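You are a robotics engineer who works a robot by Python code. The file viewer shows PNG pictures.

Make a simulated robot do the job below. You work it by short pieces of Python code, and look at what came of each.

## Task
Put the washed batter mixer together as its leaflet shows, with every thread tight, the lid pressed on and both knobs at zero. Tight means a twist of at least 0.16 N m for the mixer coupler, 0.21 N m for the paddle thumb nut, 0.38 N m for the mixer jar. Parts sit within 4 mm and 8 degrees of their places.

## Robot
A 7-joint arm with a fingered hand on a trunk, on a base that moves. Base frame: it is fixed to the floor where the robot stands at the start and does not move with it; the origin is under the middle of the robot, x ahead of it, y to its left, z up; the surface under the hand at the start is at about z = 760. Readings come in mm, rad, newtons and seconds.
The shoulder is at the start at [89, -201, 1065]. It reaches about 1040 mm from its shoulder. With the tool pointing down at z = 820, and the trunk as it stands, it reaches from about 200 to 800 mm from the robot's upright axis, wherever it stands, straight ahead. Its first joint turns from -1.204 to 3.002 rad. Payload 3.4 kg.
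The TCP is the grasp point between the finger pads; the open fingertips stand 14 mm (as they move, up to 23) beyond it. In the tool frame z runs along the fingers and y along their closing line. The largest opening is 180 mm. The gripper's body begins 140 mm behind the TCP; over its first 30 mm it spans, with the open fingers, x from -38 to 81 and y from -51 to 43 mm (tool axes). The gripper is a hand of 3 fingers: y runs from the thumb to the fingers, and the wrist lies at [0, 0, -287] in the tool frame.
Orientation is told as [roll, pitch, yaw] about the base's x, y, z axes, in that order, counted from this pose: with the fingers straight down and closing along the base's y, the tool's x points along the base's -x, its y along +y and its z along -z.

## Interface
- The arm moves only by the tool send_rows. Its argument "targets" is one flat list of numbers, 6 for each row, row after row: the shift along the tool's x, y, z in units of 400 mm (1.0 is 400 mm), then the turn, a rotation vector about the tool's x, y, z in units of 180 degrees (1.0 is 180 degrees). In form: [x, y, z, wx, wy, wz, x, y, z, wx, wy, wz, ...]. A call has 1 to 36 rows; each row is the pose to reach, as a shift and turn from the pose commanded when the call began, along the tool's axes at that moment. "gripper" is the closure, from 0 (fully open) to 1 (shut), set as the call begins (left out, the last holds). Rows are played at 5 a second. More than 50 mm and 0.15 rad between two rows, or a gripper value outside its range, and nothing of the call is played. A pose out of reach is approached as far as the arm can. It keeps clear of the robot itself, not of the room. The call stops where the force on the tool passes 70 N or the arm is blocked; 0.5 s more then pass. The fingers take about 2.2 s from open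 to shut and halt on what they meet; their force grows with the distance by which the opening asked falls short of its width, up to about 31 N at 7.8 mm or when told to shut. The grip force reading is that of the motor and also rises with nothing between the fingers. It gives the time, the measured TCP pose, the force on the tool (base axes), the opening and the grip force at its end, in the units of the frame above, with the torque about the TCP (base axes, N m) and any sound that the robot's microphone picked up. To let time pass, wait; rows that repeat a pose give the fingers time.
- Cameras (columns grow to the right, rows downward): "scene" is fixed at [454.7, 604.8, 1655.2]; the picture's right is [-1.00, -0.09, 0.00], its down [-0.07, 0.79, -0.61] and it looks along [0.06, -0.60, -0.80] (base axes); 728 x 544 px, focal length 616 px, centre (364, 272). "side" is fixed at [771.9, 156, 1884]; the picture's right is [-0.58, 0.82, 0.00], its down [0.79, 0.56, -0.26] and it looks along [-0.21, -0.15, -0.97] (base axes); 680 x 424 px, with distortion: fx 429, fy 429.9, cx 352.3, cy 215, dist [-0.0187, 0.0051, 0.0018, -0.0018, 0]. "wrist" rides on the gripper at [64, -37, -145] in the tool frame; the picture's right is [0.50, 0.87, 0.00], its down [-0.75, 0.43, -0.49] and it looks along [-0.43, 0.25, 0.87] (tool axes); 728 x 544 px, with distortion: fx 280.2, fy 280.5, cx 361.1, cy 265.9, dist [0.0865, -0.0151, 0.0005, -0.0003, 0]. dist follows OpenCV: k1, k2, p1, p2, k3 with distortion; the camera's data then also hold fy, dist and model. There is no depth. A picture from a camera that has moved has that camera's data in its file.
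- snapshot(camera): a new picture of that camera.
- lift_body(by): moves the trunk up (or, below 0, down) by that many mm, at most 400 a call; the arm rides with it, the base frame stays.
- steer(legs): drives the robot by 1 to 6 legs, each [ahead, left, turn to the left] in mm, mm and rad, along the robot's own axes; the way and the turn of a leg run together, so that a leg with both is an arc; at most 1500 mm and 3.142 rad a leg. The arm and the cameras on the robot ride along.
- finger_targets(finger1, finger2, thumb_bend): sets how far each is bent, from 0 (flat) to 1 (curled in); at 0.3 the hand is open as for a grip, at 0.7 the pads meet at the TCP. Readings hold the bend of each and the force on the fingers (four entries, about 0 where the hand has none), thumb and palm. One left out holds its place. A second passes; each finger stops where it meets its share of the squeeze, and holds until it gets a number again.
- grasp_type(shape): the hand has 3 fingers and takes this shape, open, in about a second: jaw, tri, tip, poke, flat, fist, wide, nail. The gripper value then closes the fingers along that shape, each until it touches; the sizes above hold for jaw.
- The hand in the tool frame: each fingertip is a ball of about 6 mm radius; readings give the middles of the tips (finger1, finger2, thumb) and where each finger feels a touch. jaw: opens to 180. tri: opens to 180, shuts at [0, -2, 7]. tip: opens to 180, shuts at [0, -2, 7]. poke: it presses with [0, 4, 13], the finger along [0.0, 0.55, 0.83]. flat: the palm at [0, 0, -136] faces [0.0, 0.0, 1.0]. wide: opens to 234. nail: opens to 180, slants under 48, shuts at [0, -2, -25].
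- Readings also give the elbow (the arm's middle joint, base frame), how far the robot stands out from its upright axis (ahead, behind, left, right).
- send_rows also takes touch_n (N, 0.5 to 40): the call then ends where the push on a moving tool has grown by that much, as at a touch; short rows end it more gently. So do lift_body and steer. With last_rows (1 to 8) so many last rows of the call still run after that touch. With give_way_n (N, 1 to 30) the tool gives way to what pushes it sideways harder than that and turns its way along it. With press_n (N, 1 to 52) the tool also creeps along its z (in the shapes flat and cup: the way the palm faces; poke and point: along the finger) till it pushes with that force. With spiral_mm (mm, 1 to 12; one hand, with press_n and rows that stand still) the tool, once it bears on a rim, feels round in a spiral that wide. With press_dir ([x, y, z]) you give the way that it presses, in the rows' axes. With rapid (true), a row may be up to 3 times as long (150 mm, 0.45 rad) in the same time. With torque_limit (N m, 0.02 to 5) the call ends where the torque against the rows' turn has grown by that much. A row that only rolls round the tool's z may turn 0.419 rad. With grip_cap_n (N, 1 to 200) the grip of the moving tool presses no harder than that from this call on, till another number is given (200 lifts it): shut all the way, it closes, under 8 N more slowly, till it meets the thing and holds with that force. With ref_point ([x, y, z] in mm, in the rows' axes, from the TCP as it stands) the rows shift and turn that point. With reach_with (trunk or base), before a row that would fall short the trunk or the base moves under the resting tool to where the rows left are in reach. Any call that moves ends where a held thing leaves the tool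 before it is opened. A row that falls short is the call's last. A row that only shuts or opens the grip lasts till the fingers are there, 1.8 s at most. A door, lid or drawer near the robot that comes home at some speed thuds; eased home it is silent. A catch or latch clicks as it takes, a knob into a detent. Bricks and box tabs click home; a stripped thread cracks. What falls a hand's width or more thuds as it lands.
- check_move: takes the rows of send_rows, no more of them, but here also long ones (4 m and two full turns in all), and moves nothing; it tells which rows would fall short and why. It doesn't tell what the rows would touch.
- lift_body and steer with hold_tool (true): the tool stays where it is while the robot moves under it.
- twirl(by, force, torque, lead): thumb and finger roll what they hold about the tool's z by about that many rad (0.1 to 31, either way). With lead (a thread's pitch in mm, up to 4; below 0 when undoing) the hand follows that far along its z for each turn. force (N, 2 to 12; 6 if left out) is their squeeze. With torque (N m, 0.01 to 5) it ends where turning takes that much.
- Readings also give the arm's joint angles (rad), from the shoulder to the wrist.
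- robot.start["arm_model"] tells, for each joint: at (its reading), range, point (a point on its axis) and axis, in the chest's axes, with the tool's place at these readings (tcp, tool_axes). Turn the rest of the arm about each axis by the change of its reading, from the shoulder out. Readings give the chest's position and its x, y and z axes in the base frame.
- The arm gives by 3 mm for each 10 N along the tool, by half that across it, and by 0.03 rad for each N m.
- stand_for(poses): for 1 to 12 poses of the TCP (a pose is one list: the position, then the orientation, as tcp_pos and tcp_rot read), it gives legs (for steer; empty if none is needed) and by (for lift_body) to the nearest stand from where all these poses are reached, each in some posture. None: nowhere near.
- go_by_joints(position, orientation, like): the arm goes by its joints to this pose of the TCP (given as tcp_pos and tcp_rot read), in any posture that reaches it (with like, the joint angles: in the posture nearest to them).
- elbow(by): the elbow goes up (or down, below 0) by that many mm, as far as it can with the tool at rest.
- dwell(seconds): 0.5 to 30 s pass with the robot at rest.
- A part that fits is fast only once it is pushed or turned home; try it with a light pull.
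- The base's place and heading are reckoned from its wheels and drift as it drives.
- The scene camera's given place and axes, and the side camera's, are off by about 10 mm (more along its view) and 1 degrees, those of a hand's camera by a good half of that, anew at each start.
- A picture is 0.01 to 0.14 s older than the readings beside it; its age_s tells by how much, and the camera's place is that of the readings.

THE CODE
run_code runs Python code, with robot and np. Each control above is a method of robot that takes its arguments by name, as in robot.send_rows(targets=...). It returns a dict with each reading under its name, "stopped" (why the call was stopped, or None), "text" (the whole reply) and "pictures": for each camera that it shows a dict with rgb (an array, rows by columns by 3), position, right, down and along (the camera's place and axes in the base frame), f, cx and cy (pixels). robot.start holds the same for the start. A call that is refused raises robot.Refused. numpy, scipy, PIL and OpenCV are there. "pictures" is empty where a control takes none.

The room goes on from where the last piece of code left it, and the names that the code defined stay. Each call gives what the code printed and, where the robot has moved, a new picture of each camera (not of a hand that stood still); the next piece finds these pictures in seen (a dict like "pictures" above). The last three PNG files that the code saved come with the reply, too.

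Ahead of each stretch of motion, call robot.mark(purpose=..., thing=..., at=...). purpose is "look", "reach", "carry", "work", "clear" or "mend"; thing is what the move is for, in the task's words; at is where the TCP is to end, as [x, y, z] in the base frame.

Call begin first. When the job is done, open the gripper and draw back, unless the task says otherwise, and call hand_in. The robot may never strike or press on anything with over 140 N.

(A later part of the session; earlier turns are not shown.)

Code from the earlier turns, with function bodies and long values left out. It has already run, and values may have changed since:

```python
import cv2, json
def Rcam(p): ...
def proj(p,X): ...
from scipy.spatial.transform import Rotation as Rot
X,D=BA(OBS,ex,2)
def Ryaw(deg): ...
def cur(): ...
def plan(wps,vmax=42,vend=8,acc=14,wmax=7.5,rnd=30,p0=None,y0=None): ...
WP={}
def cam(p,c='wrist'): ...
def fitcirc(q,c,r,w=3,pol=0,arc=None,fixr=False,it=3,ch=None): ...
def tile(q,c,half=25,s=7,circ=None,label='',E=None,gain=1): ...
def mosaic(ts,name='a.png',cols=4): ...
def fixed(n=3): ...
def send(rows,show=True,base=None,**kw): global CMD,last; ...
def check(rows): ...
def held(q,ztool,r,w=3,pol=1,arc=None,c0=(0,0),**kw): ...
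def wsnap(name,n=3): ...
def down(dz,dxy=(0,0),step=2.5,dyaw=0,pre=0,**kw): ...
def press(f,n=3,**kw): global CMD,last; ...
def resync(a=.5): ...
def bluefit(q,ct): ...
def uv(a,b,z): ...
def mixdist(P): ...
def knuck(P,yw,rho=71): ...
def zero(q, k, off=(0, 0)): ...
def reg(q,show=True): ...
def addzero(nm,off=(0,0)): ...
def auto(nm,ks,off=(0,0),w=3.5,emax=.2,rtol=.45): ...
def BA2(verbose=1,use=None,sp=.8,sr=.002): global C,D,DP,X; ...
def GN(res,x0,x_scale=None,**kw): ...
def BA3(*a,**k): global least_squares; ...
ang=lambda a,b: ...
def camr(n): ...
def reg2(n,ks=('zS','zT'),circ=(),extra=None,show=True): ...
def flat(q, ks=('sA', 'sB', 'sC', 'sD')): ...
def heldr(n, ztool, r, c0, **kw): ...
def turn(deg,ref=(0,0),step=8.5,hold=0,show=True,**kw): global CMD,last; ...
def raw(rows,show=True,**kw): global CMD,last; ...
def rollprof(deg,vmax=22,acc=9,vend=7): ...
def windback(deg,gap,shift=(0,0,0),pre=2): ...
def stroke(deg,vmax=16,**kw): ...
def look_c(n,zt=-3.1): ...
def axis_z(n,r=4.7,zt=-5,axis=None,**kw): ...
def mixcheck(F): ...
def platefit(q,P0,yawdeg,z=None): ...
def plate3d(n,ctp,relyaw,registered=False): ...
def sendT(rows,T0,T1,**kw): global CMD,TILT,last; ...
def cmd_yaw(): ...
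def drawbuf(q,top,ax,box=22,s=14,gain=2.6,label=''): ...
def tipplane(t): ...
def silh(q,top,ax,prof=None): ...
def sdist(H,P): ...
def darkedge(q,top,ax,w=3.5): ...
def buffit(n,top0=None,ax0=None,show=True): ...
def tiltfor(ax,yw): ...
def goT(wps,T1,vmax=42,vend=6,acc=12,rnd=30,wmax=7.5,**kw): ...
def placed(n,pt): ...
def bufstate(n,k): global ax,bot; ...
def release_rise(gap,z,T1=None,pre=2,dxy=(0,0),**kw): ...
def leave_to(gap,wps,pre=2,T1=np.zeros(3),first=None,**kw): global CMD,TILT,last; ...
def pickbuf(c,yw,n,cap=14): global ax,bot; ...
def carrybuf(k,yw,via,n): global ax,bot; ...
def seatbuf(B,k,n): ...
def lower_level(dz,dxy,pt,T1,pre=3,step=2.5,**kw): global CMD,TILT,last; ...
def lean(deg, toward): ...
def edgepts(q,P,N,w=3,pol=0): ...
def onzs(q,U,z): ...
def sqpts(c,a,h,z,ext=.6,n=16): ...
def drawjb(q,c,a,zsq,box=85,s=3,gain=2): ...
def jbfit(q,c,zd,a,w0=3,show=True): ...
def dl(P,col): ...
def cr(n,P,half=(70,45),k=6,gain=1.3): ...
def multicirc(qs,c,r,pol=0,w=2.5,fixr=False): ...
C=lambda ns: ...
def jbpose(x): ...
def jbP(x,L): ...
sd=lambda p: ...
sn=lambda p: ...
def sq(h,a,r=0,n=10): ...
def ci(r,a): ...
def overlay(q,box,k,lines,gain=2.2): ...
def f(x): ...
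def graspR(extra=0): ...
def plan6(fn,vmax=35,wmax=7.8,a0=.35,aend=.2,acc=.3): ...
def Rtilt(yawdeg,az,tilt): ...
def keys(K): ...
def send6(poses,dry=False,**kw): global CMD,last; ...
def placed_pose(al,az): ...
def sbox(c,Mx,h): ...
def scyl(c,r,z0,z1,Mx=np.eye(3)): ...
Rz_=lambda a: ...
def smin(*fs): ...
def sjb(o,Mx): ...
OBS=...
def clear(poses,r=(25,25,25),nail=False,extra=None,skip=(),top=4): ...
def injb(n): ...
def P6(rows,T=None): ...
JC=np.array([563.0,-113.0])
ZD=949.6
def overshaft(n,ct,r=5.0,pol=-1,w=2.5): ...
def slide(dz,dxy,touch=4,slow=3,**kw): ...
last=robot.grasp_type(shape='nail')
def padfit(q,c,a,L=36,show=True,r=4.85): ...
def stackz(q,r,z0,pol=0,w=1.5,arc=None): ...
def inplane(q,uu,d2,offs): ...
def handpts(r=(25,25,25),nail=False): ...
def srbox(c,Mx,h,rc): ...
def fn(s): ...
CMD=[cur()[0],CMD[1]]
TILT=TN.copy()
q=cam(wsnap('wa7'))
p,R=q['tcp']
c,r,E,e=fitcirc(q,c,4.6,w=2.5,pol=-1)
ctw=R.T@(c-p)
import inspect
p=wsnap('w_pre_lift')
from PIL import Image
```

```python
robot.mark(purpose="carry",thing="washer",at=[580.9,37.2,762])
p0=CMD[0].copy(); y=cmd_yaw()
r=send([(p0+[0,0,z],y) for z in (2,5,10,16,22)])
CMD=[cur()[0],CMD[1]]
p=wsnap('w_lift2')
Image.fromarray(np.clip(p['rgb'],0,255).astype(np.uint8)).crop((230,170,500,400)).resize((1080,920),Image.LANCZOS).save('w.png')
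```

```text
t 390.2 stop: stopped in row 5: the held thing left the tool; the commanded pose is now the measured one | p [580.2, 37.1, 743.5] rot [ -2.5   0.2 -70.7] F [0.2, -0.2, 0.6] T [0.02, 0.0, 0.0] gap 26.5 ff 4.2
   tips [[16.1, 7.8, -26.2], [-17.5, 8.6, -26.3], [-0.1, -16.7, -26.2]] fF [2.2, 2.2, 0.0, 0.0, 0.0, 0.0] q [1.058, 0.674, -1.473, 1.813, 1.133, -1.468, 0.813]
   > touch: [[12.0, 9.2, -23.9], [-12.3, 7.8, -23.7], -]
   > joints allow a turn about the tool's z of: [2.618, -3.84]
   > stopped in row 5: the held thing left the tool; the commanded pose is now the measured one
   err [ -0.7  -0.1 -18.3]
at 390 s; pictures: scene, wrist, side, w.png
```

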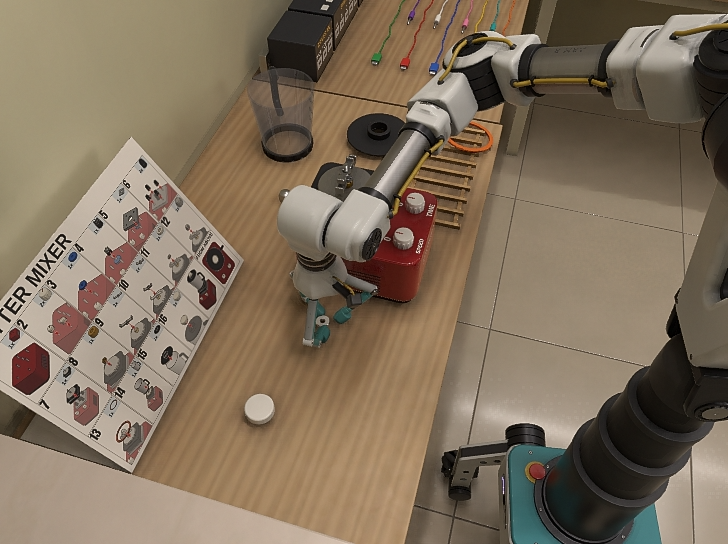

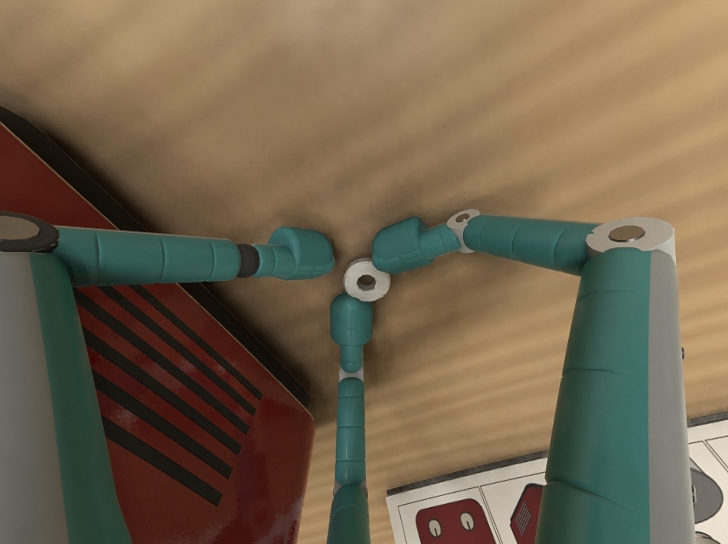

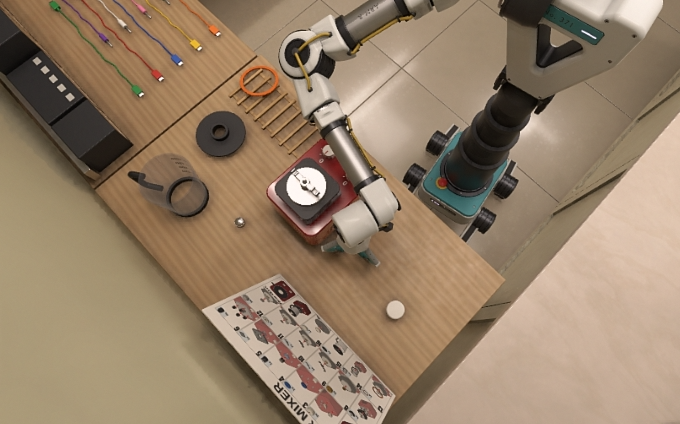

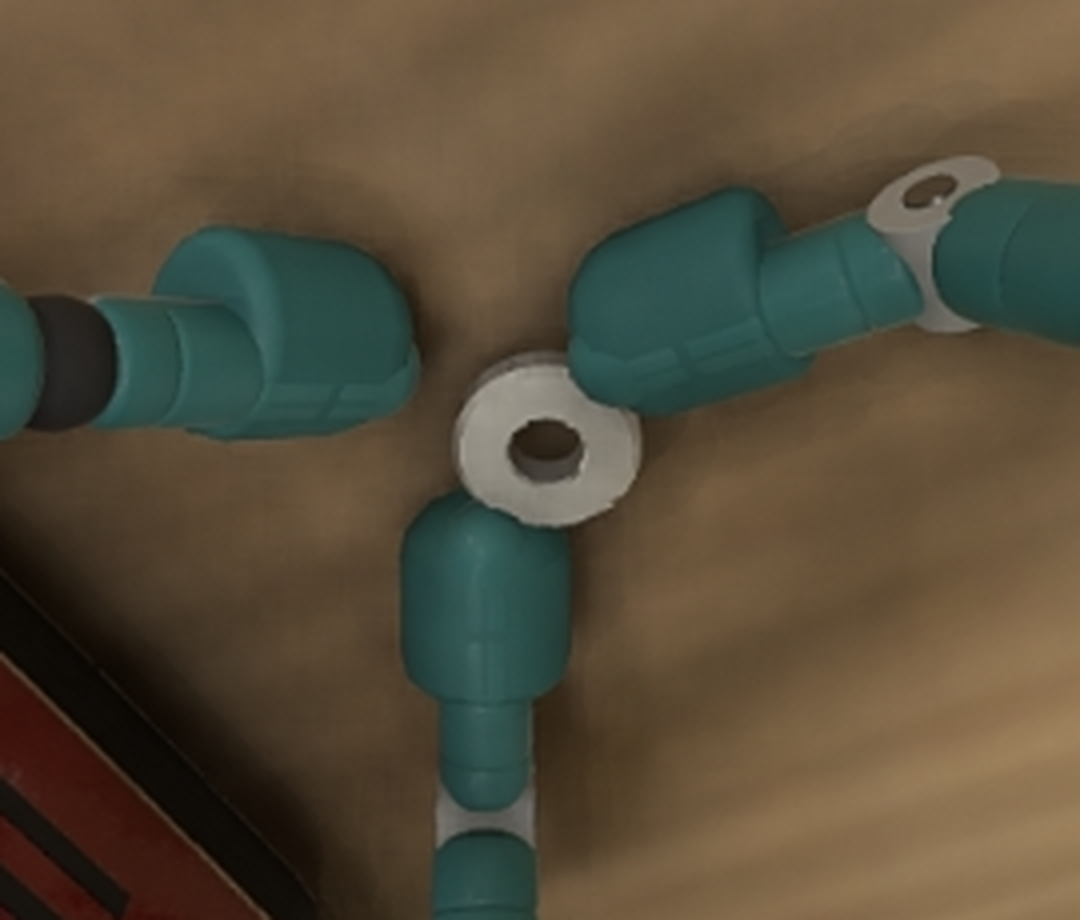

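```python
T=[]
for n in ('w_pre_lift','w_lift2'):
    q=cam(WP[n]); p_,R_=q['tcp']
    for (r_,pol) in ((4.7,-1),(11.8,1)):
        try:
            c,rr,E,e,ct=held(q,-24,r_,w=2.0,pol=pol,c0=(-0.4,8.4)); print(n,r_,np.round(c,1),round(rr,2),round(e,2),len(E),np.round(ct,2))
        except Exception as ex: print(ex)
    T.append(tile(q,c,22,12,[(c,rr)],n,E,gain=1.5))
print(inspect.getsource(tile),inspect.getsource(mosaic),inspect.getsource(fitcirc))
mosaic(T)
```

```text
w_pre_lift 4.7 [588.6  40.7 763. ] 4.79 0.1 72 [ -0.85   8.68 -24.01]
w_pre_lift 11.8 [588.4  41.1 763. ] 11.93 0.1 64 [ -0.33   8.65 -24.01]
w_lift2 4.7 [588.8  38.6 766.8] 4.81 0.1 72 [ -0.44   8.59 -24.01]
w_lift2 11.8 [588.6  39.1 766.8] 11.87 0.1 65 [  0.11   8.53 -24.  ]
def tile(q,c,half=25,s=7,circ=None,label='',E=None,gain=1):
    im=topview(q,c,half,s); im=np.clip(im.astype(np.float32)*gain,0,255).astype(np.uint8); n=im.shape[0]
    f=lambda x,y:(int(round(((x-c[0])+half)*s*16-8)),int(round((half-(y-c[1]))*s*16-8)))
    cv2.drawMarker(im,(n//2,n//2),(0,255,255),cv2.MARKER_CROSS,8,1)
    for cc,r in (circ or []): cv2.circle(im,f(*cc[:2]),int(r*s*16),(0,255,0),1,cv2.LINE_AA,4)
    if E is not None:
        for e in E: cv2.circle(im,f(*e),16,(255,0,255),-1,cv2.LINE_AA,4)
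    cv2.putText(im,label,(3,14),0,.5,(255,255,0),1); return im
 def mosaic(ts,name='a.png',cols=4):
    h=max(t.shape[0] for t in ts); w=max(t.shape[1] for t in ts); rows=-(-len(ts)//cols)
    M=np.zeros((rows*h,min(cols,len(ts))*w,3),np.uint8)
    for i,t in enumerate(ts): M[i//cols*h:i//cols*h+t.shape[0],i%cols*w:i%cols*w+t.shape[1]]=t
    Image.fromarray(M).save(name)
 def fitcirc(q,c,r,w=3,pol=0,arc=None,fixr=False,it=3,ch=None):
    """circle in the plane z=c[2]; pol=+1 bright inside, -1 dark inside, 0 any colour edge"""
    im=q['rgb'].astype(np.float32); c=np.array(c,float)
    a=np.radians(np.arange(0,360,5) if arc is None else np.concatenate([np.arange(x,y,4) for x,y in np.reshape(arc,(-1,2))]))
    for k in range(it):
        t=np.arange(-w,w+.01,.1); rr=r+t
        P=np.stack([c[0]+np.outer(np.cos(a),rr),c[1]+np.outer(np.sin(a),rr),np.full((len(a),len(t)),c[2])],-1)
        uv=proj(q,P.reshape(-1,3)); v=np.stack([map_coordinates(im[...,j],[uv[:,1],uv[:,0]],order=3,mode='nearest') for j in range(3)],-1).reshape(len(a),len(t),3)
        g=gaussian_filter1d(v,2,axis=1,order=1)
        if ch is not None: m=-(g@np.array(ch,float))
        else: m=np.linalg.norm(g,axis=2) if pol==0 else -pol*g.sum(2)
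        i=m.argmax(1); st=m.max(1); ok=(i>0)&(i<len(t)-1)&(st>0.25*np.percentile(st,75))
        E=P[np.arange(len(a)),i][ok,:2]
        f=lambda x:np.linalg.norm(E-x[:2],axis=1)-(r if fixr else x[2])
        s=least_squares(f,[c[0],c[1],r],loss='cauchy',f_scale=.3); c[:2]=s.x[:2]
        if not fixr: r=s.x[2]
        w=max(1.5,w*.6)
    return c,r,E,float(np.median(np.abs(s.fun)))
at 390 s; pictures: a.png
```

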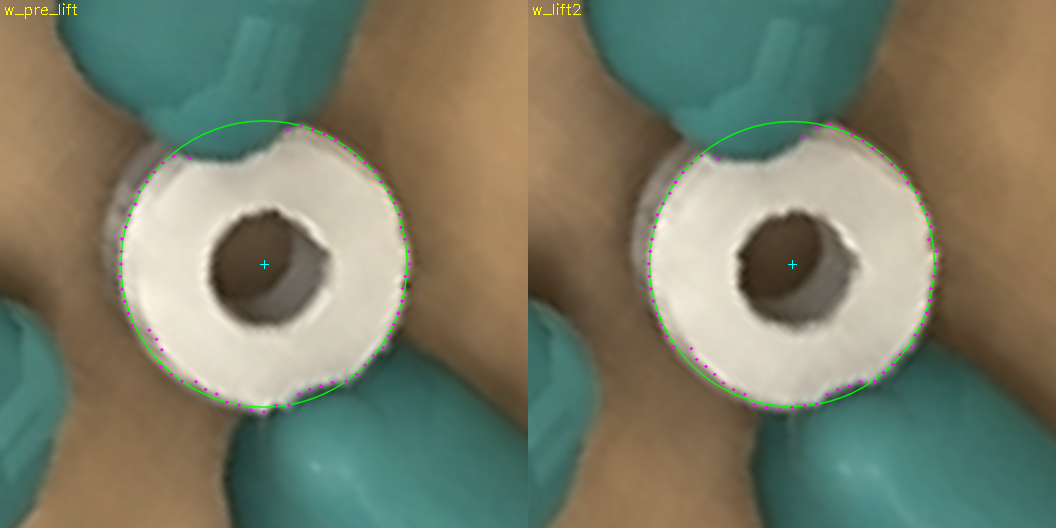

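```python
print(OBS.keys())
ctw=np.array([-0.2,8.55,-24.0])
yw=-40; T1=lean(2.1,yw+90)
R1=Rot.from_rotvec(T1).as_matrix()@Ryaw(yw)
hov=np.r_[JC,1002.5]-R1@ctw
print(hov)
wps=[((580.2,39,800),-70.7),((580,37,1010),-62),(np.r_[hov[:2],1010],yw),(hov,yw)]
rows=plan(wps,vmax=38,vend=4,acc=9,rnd=45,p0=CMD[0],y0=cmd_yaw())
print(len(rows)); clear(P6(rows),r=(18,18,18),nail=True,skip=('wash','table'))
for r_ in rows: print(np.round(r_[0]),round(r_[1]),end=' | ')
print(check(rows))
```

```text
dict_keys(['table', 'mixer', 'counter', 'leaflet', 'cap', 'wash', 'nut', 'jar', 'lid', 'jb', 'stack'])
[ 556.78934916 -120.09042069  978.82942226]
16
clearance [('jb', (5.6, 15, 0)), ('stack', (8.8, 15, 20)), ('mixer', (16.4, 0, 34)), ('cap', (95.8, 0, 14))]
[580.  37. 752.] -71 | [580.  38. 769.] -71 | [580.  39. 794.] -70 | [580.  39. 827.] -70 | [580.  38. 862.] -68 | [580.  38. 898.] -67 | [580.  38. 933.] -65 | [580.  37. 968.] -64 | [ 578.   25. 1000.] -61 | [ 573.   -8. 1010.] -56 | [ 568.  -43. 1010.] -51 | [ 563.  -78. 1010.] -46 | [ 559. -106. 1007.] -42 | [ 557. -120.  995.] -40 | [ 557. -120.  983.] -40 | [ 557. -120.  979.] -40 | every row is in reach
at 390 s; pictures: scene, wrist, side
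```

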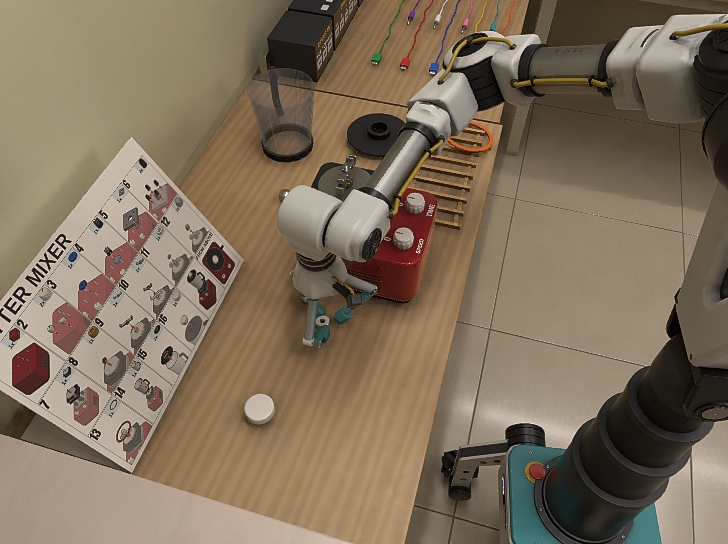

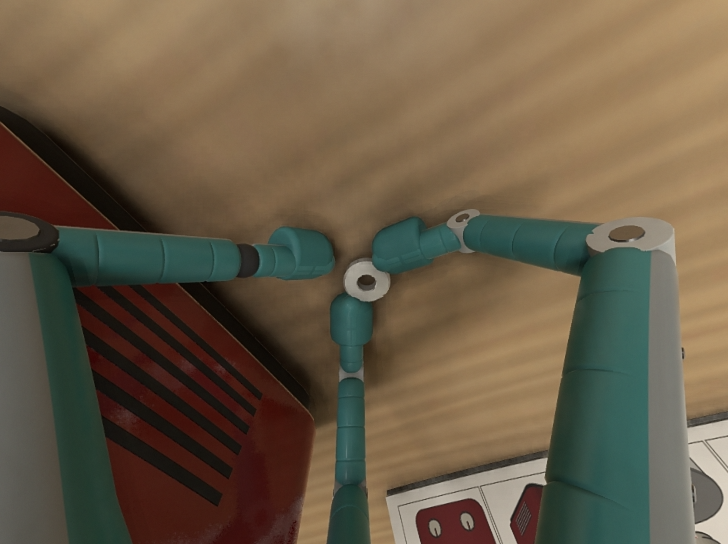

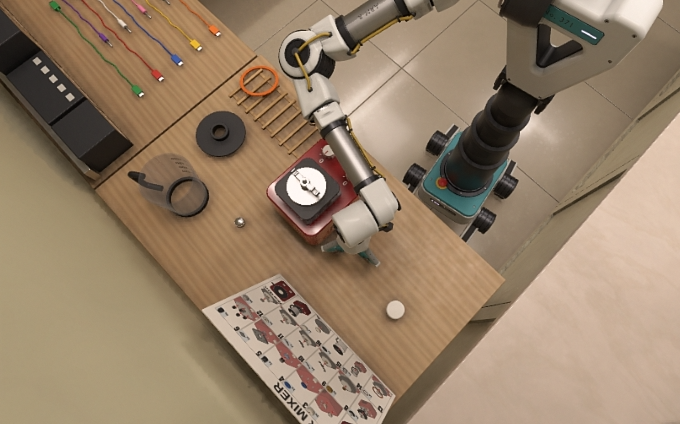

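```python
robot.mark(purpose="carry",thing="washer",at=[580.2,38,775])
p0=CMD[0].copy(); y=cmd_yaw()
r=send([(p0+[0,z/30,z],y) for z in (4,12,22,31)])
p=wsnap('w_lift3'); q=cam(p)
for (r_,pol) in ((4.7,-1),(11.8,1)):
    c,rr,E,e,ct=held(q,-24,r_,w=2.0,pol=pol,c0=(-0.4,8.4)); print(r_,np.round(c,1),round(rr,2),round(e,2),len(E),np.round(ct,2))
mosaic([tile(q,c,22,12,[(c,rr)],'',E,gain=1.5)])
```

```text
t 391.4 stop: None | p [580.4, 36.4, 773.5] rot [ -2.4   0.2 -70.8] F [-0.3, 0.6, 0.3] T [-0.01, 0.02, 0.01] gap 26.5 ff 3.6
   tips [[16.1, 7.8, -26.2], [-17.5, 8.6, -26.3], [-0.1, -16.7, -26.2]] fF [2.3, 2.2, 0.1, 0.0, 0.0, 0.1] q [1.089, 0.691, -1.445, 1.866, 1.168, -1.518, 0.833]
   > touch: [[12.2, 8.8, -23.4], [-11.9, 8.7, -24.1], -]
   > joints allow a turn about the tool's z of: [2.269, -3.84]
   err [ 0.2 -1.7 -1. ]
4.7 [587.4  38.2 796.3] 4.78 0.1 72 [ -0.41   8.58 -24.01]
11.8 [587.2  38.6 796.3] 11.87 0.1 65 [  0.07   8.57 -24.01]
at 391 s; pictures: scene, wrist, side, a.png
```

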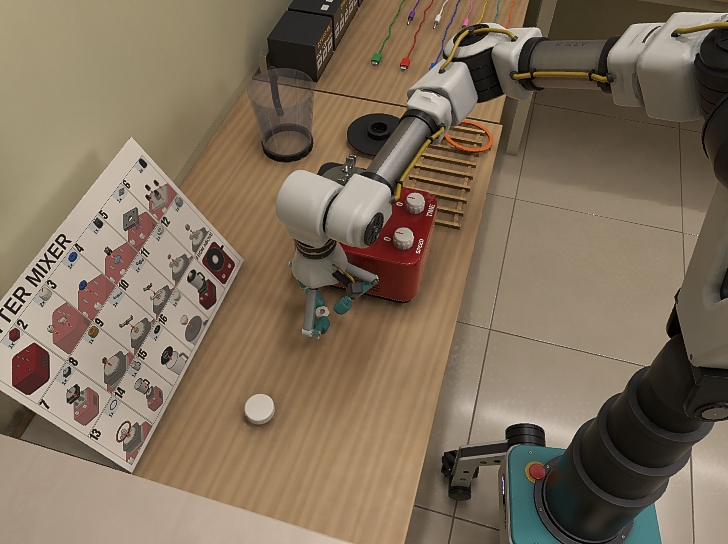

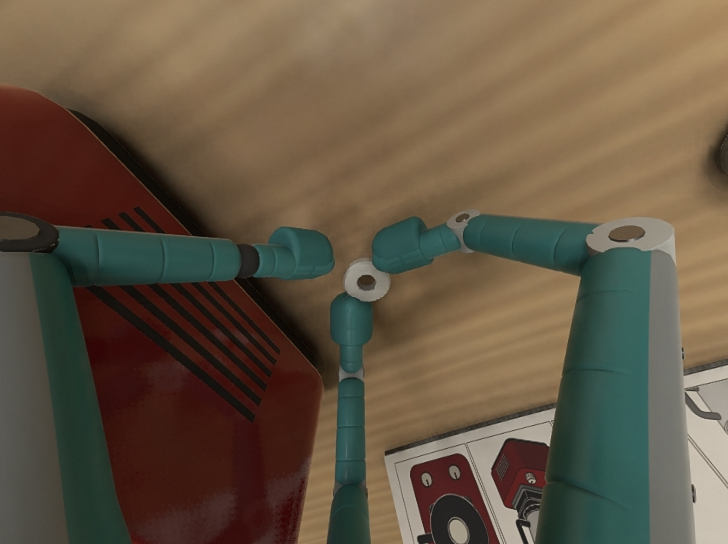

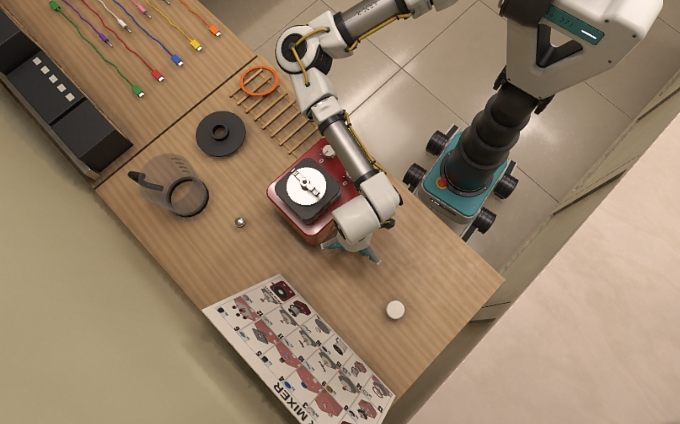

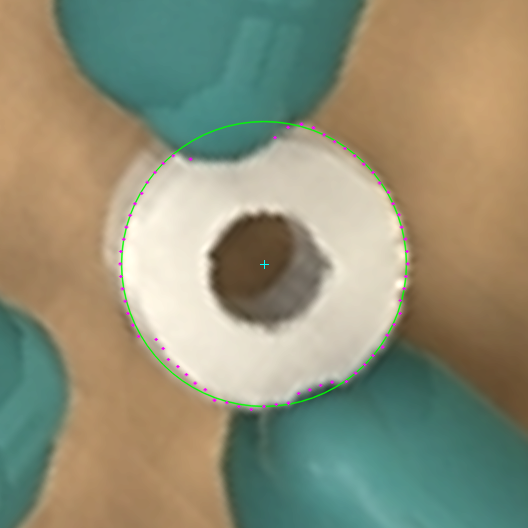

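```python
hov=np.r_[JC,1004.0]-R1@ctw
robot.mark(purpose="carry",thing="washer",at=hov.tolist())
wps=[((580,38,1010),-62),(np.r_[hov[:2],1010],yw),(hov,yw)]
r=goT(wps,T1,vmax=38,vend=4,acc=9,rnd=45)
off,ct,T=overshaft('w_hov',ctw,r=4.7,pol=0,w=1.5); mosaic(T)
```

```text
t 394.7 stop: None | p [555.2, -120.8, 980.4] rot [ -1.9   0.1 -39.9] F [0.3, 1.4, -0.3] T [-0.01, -0.03, 0.02] gap 26.5 ff 4.1
   tips [[16.1, 7.8, -26.2], [-17.5, 8.6, -26.3], [-0.1, -16.7, -26.2]] fF [2.3, 2.2, 0.1, 0.1, 0.0, 0.1] q [1.379, 1.093, -1.271, 2.105, 1.538, -1.745, 0.122]
   > touch: [[12.1, 8.9, -24.3], [-12.2, 8.2, -23.6], -]
   > joints allow a turn about the tool's z of: [2.793, -2.967]
   err [-1.6 -0.7  0.1]
held [ -0.39   8.75 -24.01] r 4.81 e 0.1 72 | disc [ 564.31 -113.97  948.78] e 0.03 50 | off [-1.61 -0.52] top over disc 54.9
at 395 s; pictures: scene, wrist, side, a.png
```

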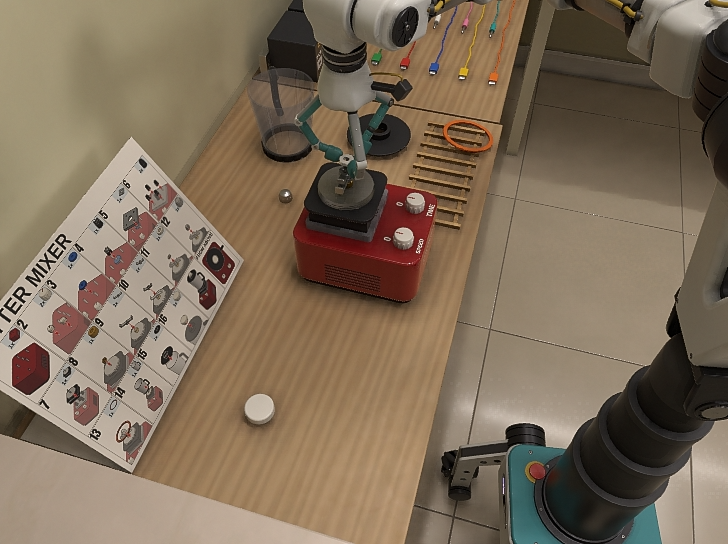

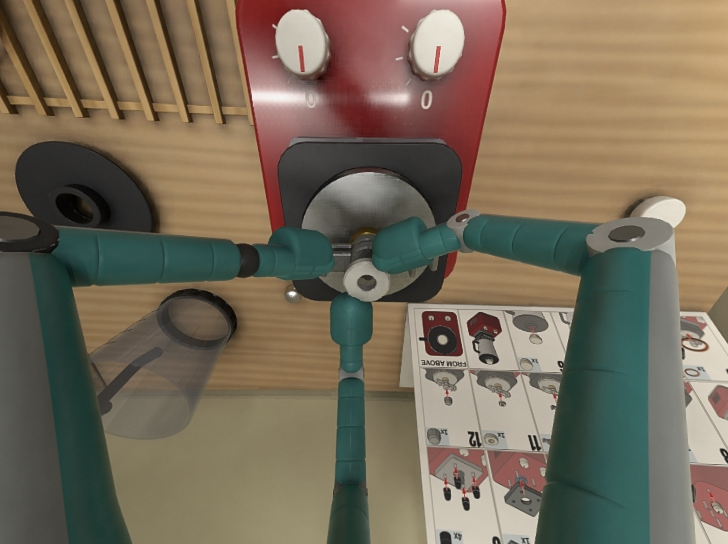

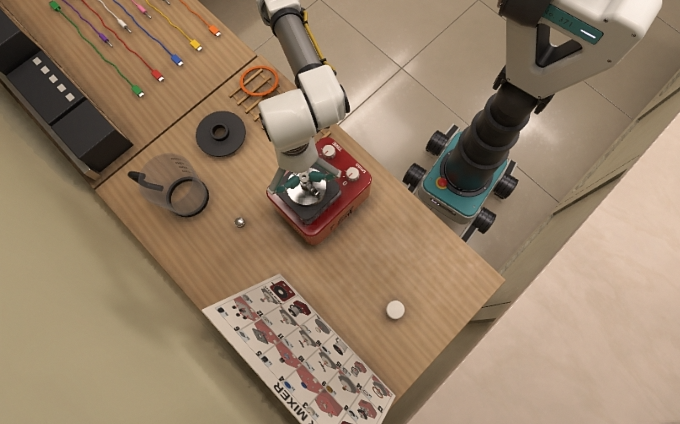

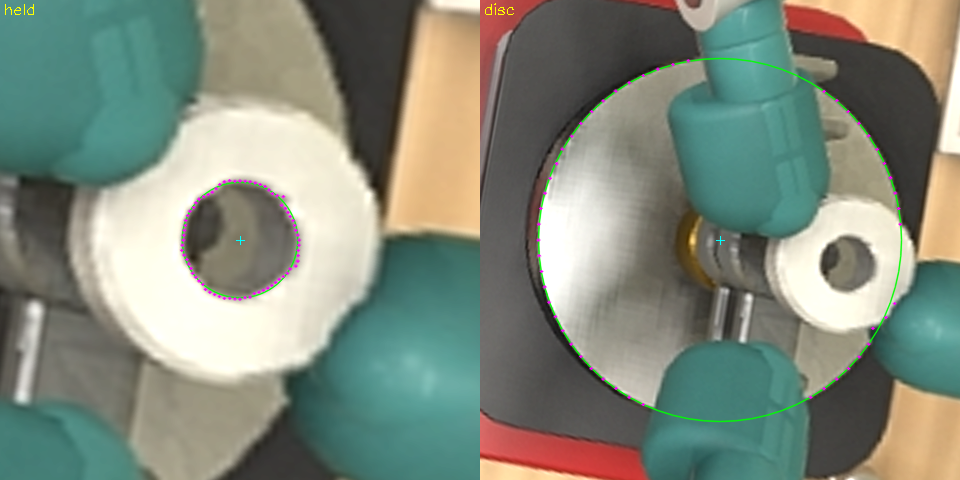

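```python
robot.mark(purpose="carry",thing="washer",at=(cur()[0]+[2,.45,-5.5]).tolist())
r=down(5.5,dxy=(2.05,0.45),step=2,pre=2)
ctw=np.array([0.0,8.4,-24.7])
off,ct,T=overshaft('w_hov2',ctw,r=4.75,pol=0,w=1.5)
q=cam(WP['w_hov2']); cd,rd,Ed,ed=fitcirc(q,np.r_[JC,ZD],45.6,w=3.5,pol=1); o_=q['position']; cd=o_+(cd-o_)*45.6/rd
top=cd+[0,0,44]
T.append(tile(q,top,16,15,[(top,4)],'shaft top',gain=1.8)); mosaic(T)
```

```text
t 395.7 stop: None | p [558.4, -121.3, 974.8] rot [ -1.9   0.1 -39.9] F [0.2, -0.6, -0.4] T [-0.01, -0.03, -0.07] gap 26.5 ff 3.8
   tips [[16.1, 7.8, -26.2], [-17.2, 8.3, -26.4], [-0.1, -16.7, -26.2]] fF [2.3, 2.1, 0.0, 0.0, 0.1, 0.1] q [1.367, 1.086, -1.278, 2.098, 1.522, -1.735, 0.12]
   > touch: [[11.3, 9.3, -24.2], [-12.7, 7.9, -23.7], -]
   > joints allow a turn about the tool's z of: [2.793, -2.967]
   err [-0.4 -1.7 -0. ]
held [  0.05   8.39 -24.7 ] r 4.76 e 0.1 72 | disc [ 565.78 -114.38  949.64] e 0.01 51 | off [0.23 0.62] top over disc 48.0
at 396 s; pictures: scene, wrist, side, a.png
```

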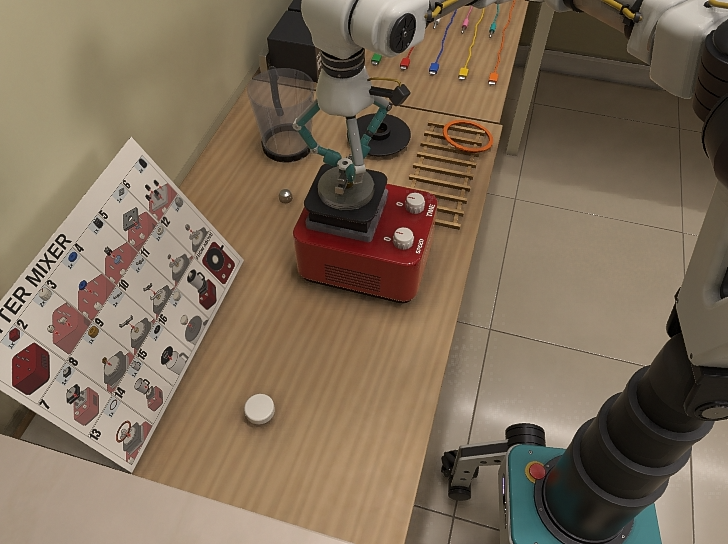

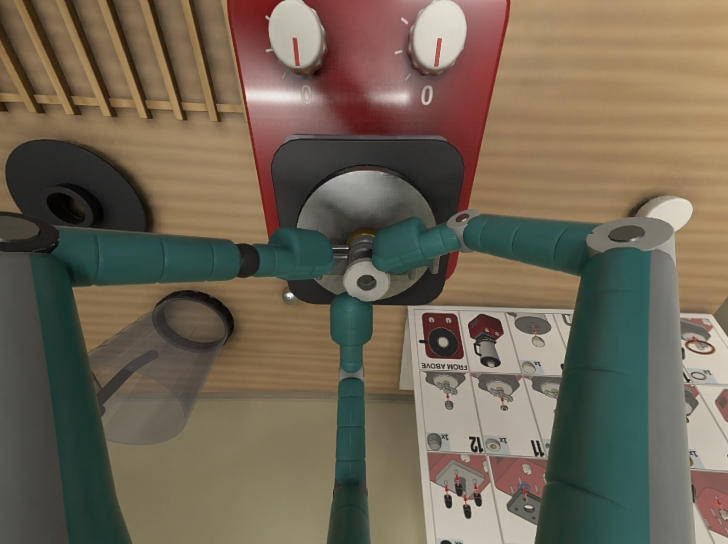

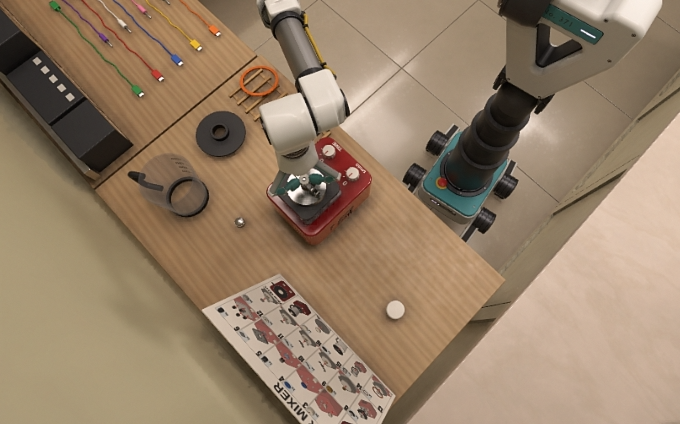

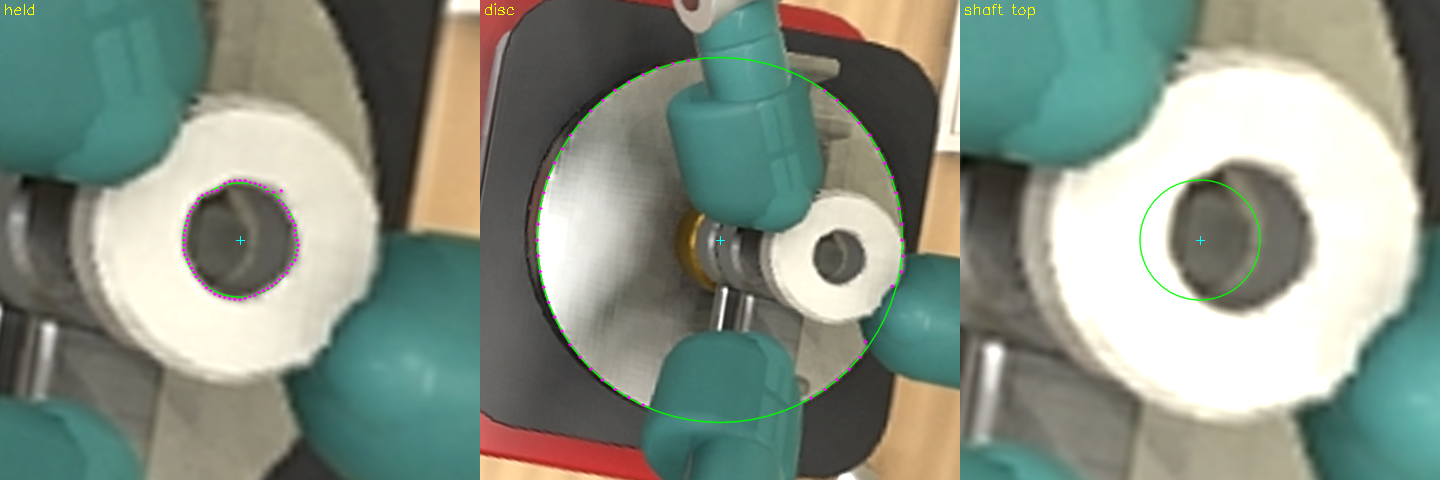

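```python
robot.mark(purpose="carry",thing="washer",at=(cur()[0]+[-.2,-.4,-6.5]).tolist())
p0=CMD[0].copy(); y=cmd_yaw()
r=send([(p0+[-.2,-.4,-z],y) for z in (.7,2,3.5,5,6.5)],touch_n=2.5)
off,ct,T=overshaft('w_on',ctw,r=4.75,pol=0,w=1.5); mosaic(T)
```

```text
t 397.4 stop: None | p [558.2, -121.8, 968.0] rot [ -1.9   0.1 -39.9] F [-0.9, 0.7, 0.1] T [-0.02, 0.0, 0.0] gap 26.5 ff 4.1
   tips [[16.1, 7.8, -26.2], [-17.2, 8.3, -26.4], [-0.1, -16.7, -26.2]] fF [2.2, 2.0, 0.0, 0.0, 0.0, 0.0] q [1.389, 1.093, -1.314, 2.1, 1.524, -1.714, 0.12]
   > touch: [[11.6, 9.0, -24.7], [-11.8, 8.4, -24.5], -]
   > joints allow a turn about the tool's z of: [2.793, -2.967]
   err [-0.4 -1.8 -0.3]
held [  0.02   8.34 -24.7 ] r 4.8 e 0.1 72 | disc [ 564.05 -114.26  948.49] e 0.01 49 | off [ 0.2  -0.24] top over disc 43.6
at 397 s; pictures: scene, wrist, side, a.png
```

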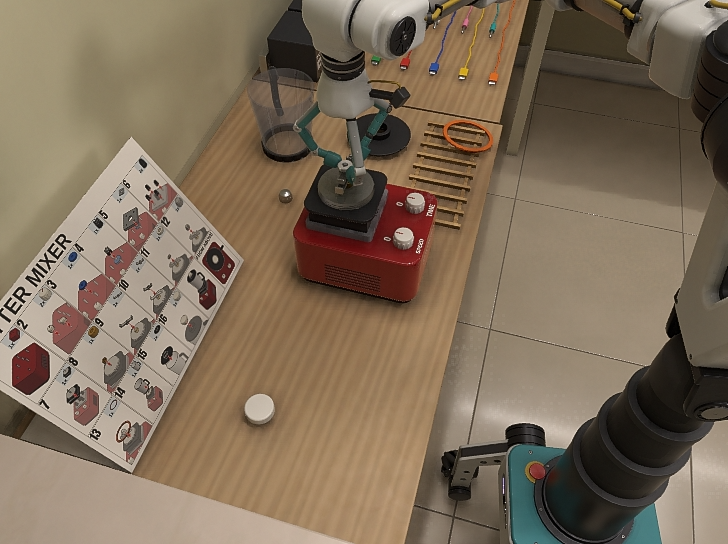

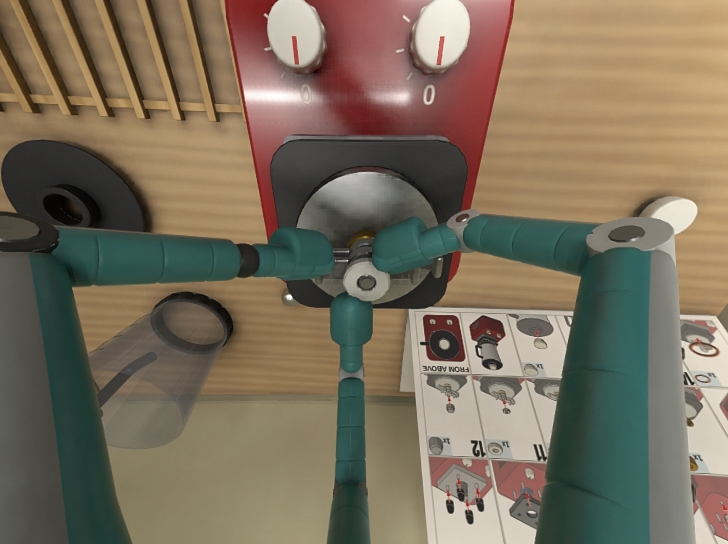

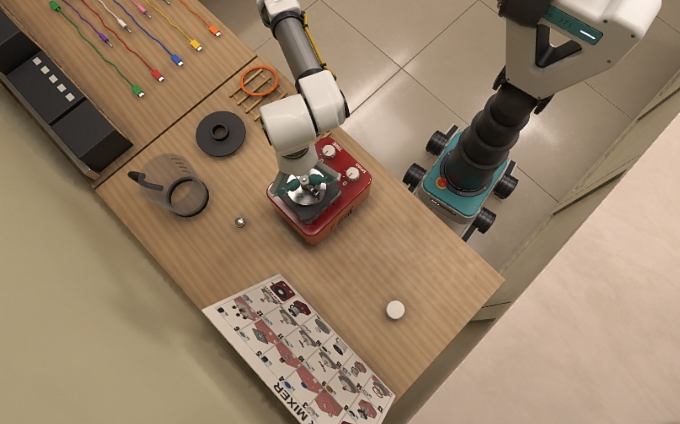

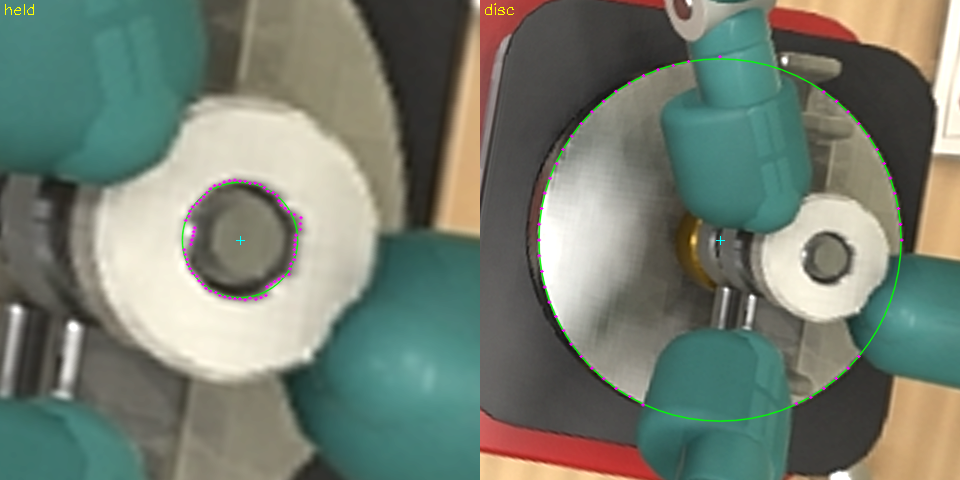

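```python
F=fixed(5); NUT=np.array([710.3,-253.6,770.])
def zoomat(q,P,half_mm=25,out=300,label='',gain=1.6):
    c=proj(q,P)[0]; d=np.linalg.norm(P-q['position']); 
    a=np.cross(P-q['position'],[0,0,1.]); a/=np.linalg.norm(a); b=np.cross(a,(P-q['position'])/d)
    g=(np.arange(out)+.5)/out*2*half_mm-half_mm
    G=P+g[None,:,None]*a-g[:,None,None]*b
    uv_=proj(q,G.reshape(-1,3)).reshape(out,out,2).astype(np.float32)
    im=cv2.remap(q['rgb'].astype(np.float32),uv_[...,0],uv_[...,1],cv2.INTER_CUBIC)
    im=np.clip(im*gain,0,255).astype(np.uint8); el=np.degrees(np.arcsin((q['position'][2]-P[2])/d))
    cv2.putText(im,f'{label} d{d:.0f} el{el:.0f}',(3,14),0,.45,(255,255,0),1); cv2.drawMarker(im,(out//2,out//2),(0,255,255),cv2.MARKER_CROSS,8,1)
    return im
L=[]
for n in WP:
    q=cam(WP[n]); Xc=Rcam(q)@(NUT-q['position'])
    if Xc[2]<50: continue
    c=proj(q,NUT)[0]
    if 15<c[0]<713 and 15<c[1]<529 and abs(Xc[0]/Xc[2])<1.3 and abs(Xc[1]/Xc[2])<1: L.append((np.linalg.norm(Xc),n))
L.sort(); print([(round(a),b) for a,b in L][:40])
T=[zoomat(F['scene'],NUT,label='scene'),zoomat(F['side'],NUT,label='side')]+[zoomat(cam(WP[n]),NUT,label=n) for _,n in L[:18]]
mosaic(T,cols=5)
```

```text
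[(291, 'jbg'), (305, 'jbh'), (325, 'b3d'), (331, 'w44'), (334, 'w43'), (335, 'w41'), (343, 'b3s'), (344, 'w33'), (357, 'b4d'), (361, 'w32'), (368, 'w31'), (371, 'b4s'), (372, 'pl_rel'), (372, 'w54'), (389, 'jbd2'), (390, 'w40'), (391, 'w53'), (394, 'w45'), (394, 'w45b'), (397, 'w34'), (400, 'wah'), (401, 'w52'), (404, 'wa3'), (404, 'jbd'), (404, 'wal'), (404, 'jbp'), (410, 'b1d'), (412, 'w_lift3'), (414, 'jbs2'), (415, 'pld'), (418, 'b2d'), (423, 'b1s'), (423, 'wa2'), (424, 'psd'), (426, 'spd'), (428, 'b2s'), (428, 'jbs'), (434, 'w_on'), (438, 'w_hov2'), (441, 'pls2')]
at 397 s; pictures: a.png
```

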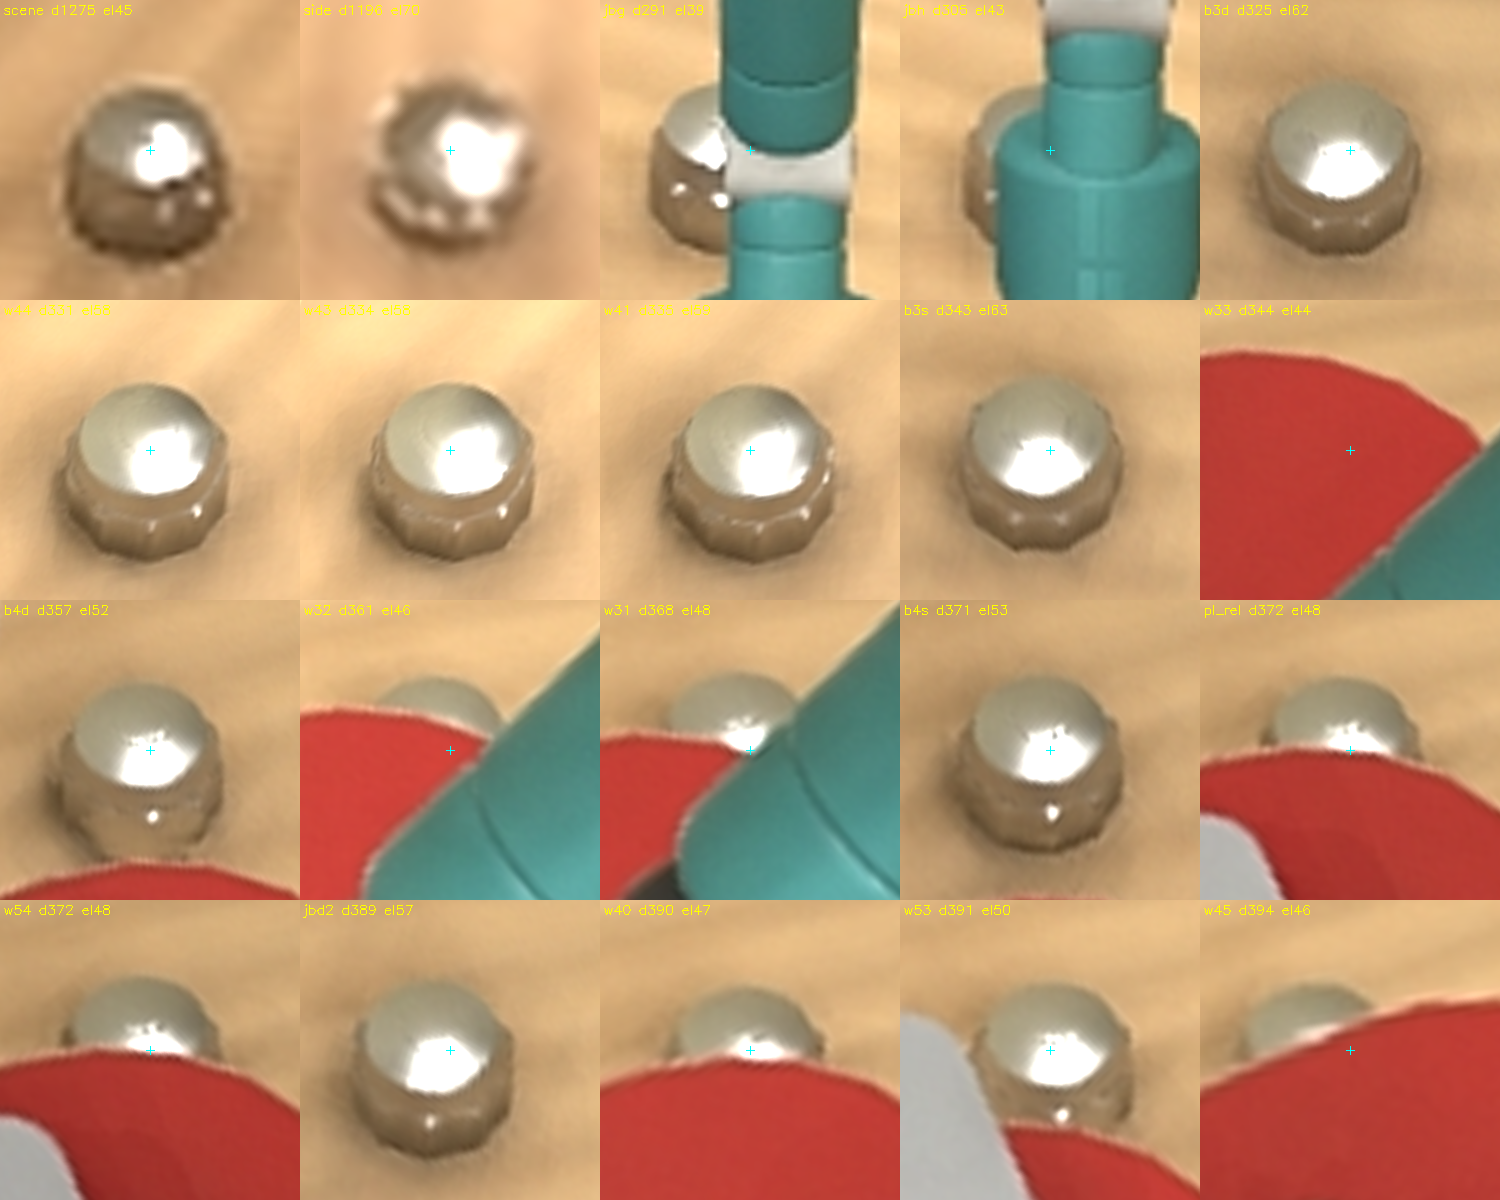

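```python
P=np.r_[JC,975.]
T=[zoomat(cam(WP[n]),P,half_mm=50,out=600,label=n,gain=1.5) for n in ('plr','pss','psd','psr','w_hov')]+[zoomat(F['scene'],P,half_mm=50,out=600,label='scene')]
mosaic(T,cols=3)
print(X['ps'],X['pl'],X['nut'])
```

```text
[427.4  71.8 767.7] [560.  304.  767.7] [ 710.3491617  -253.59849707  765.93486689]
at 397 s; pictures: a.png
```

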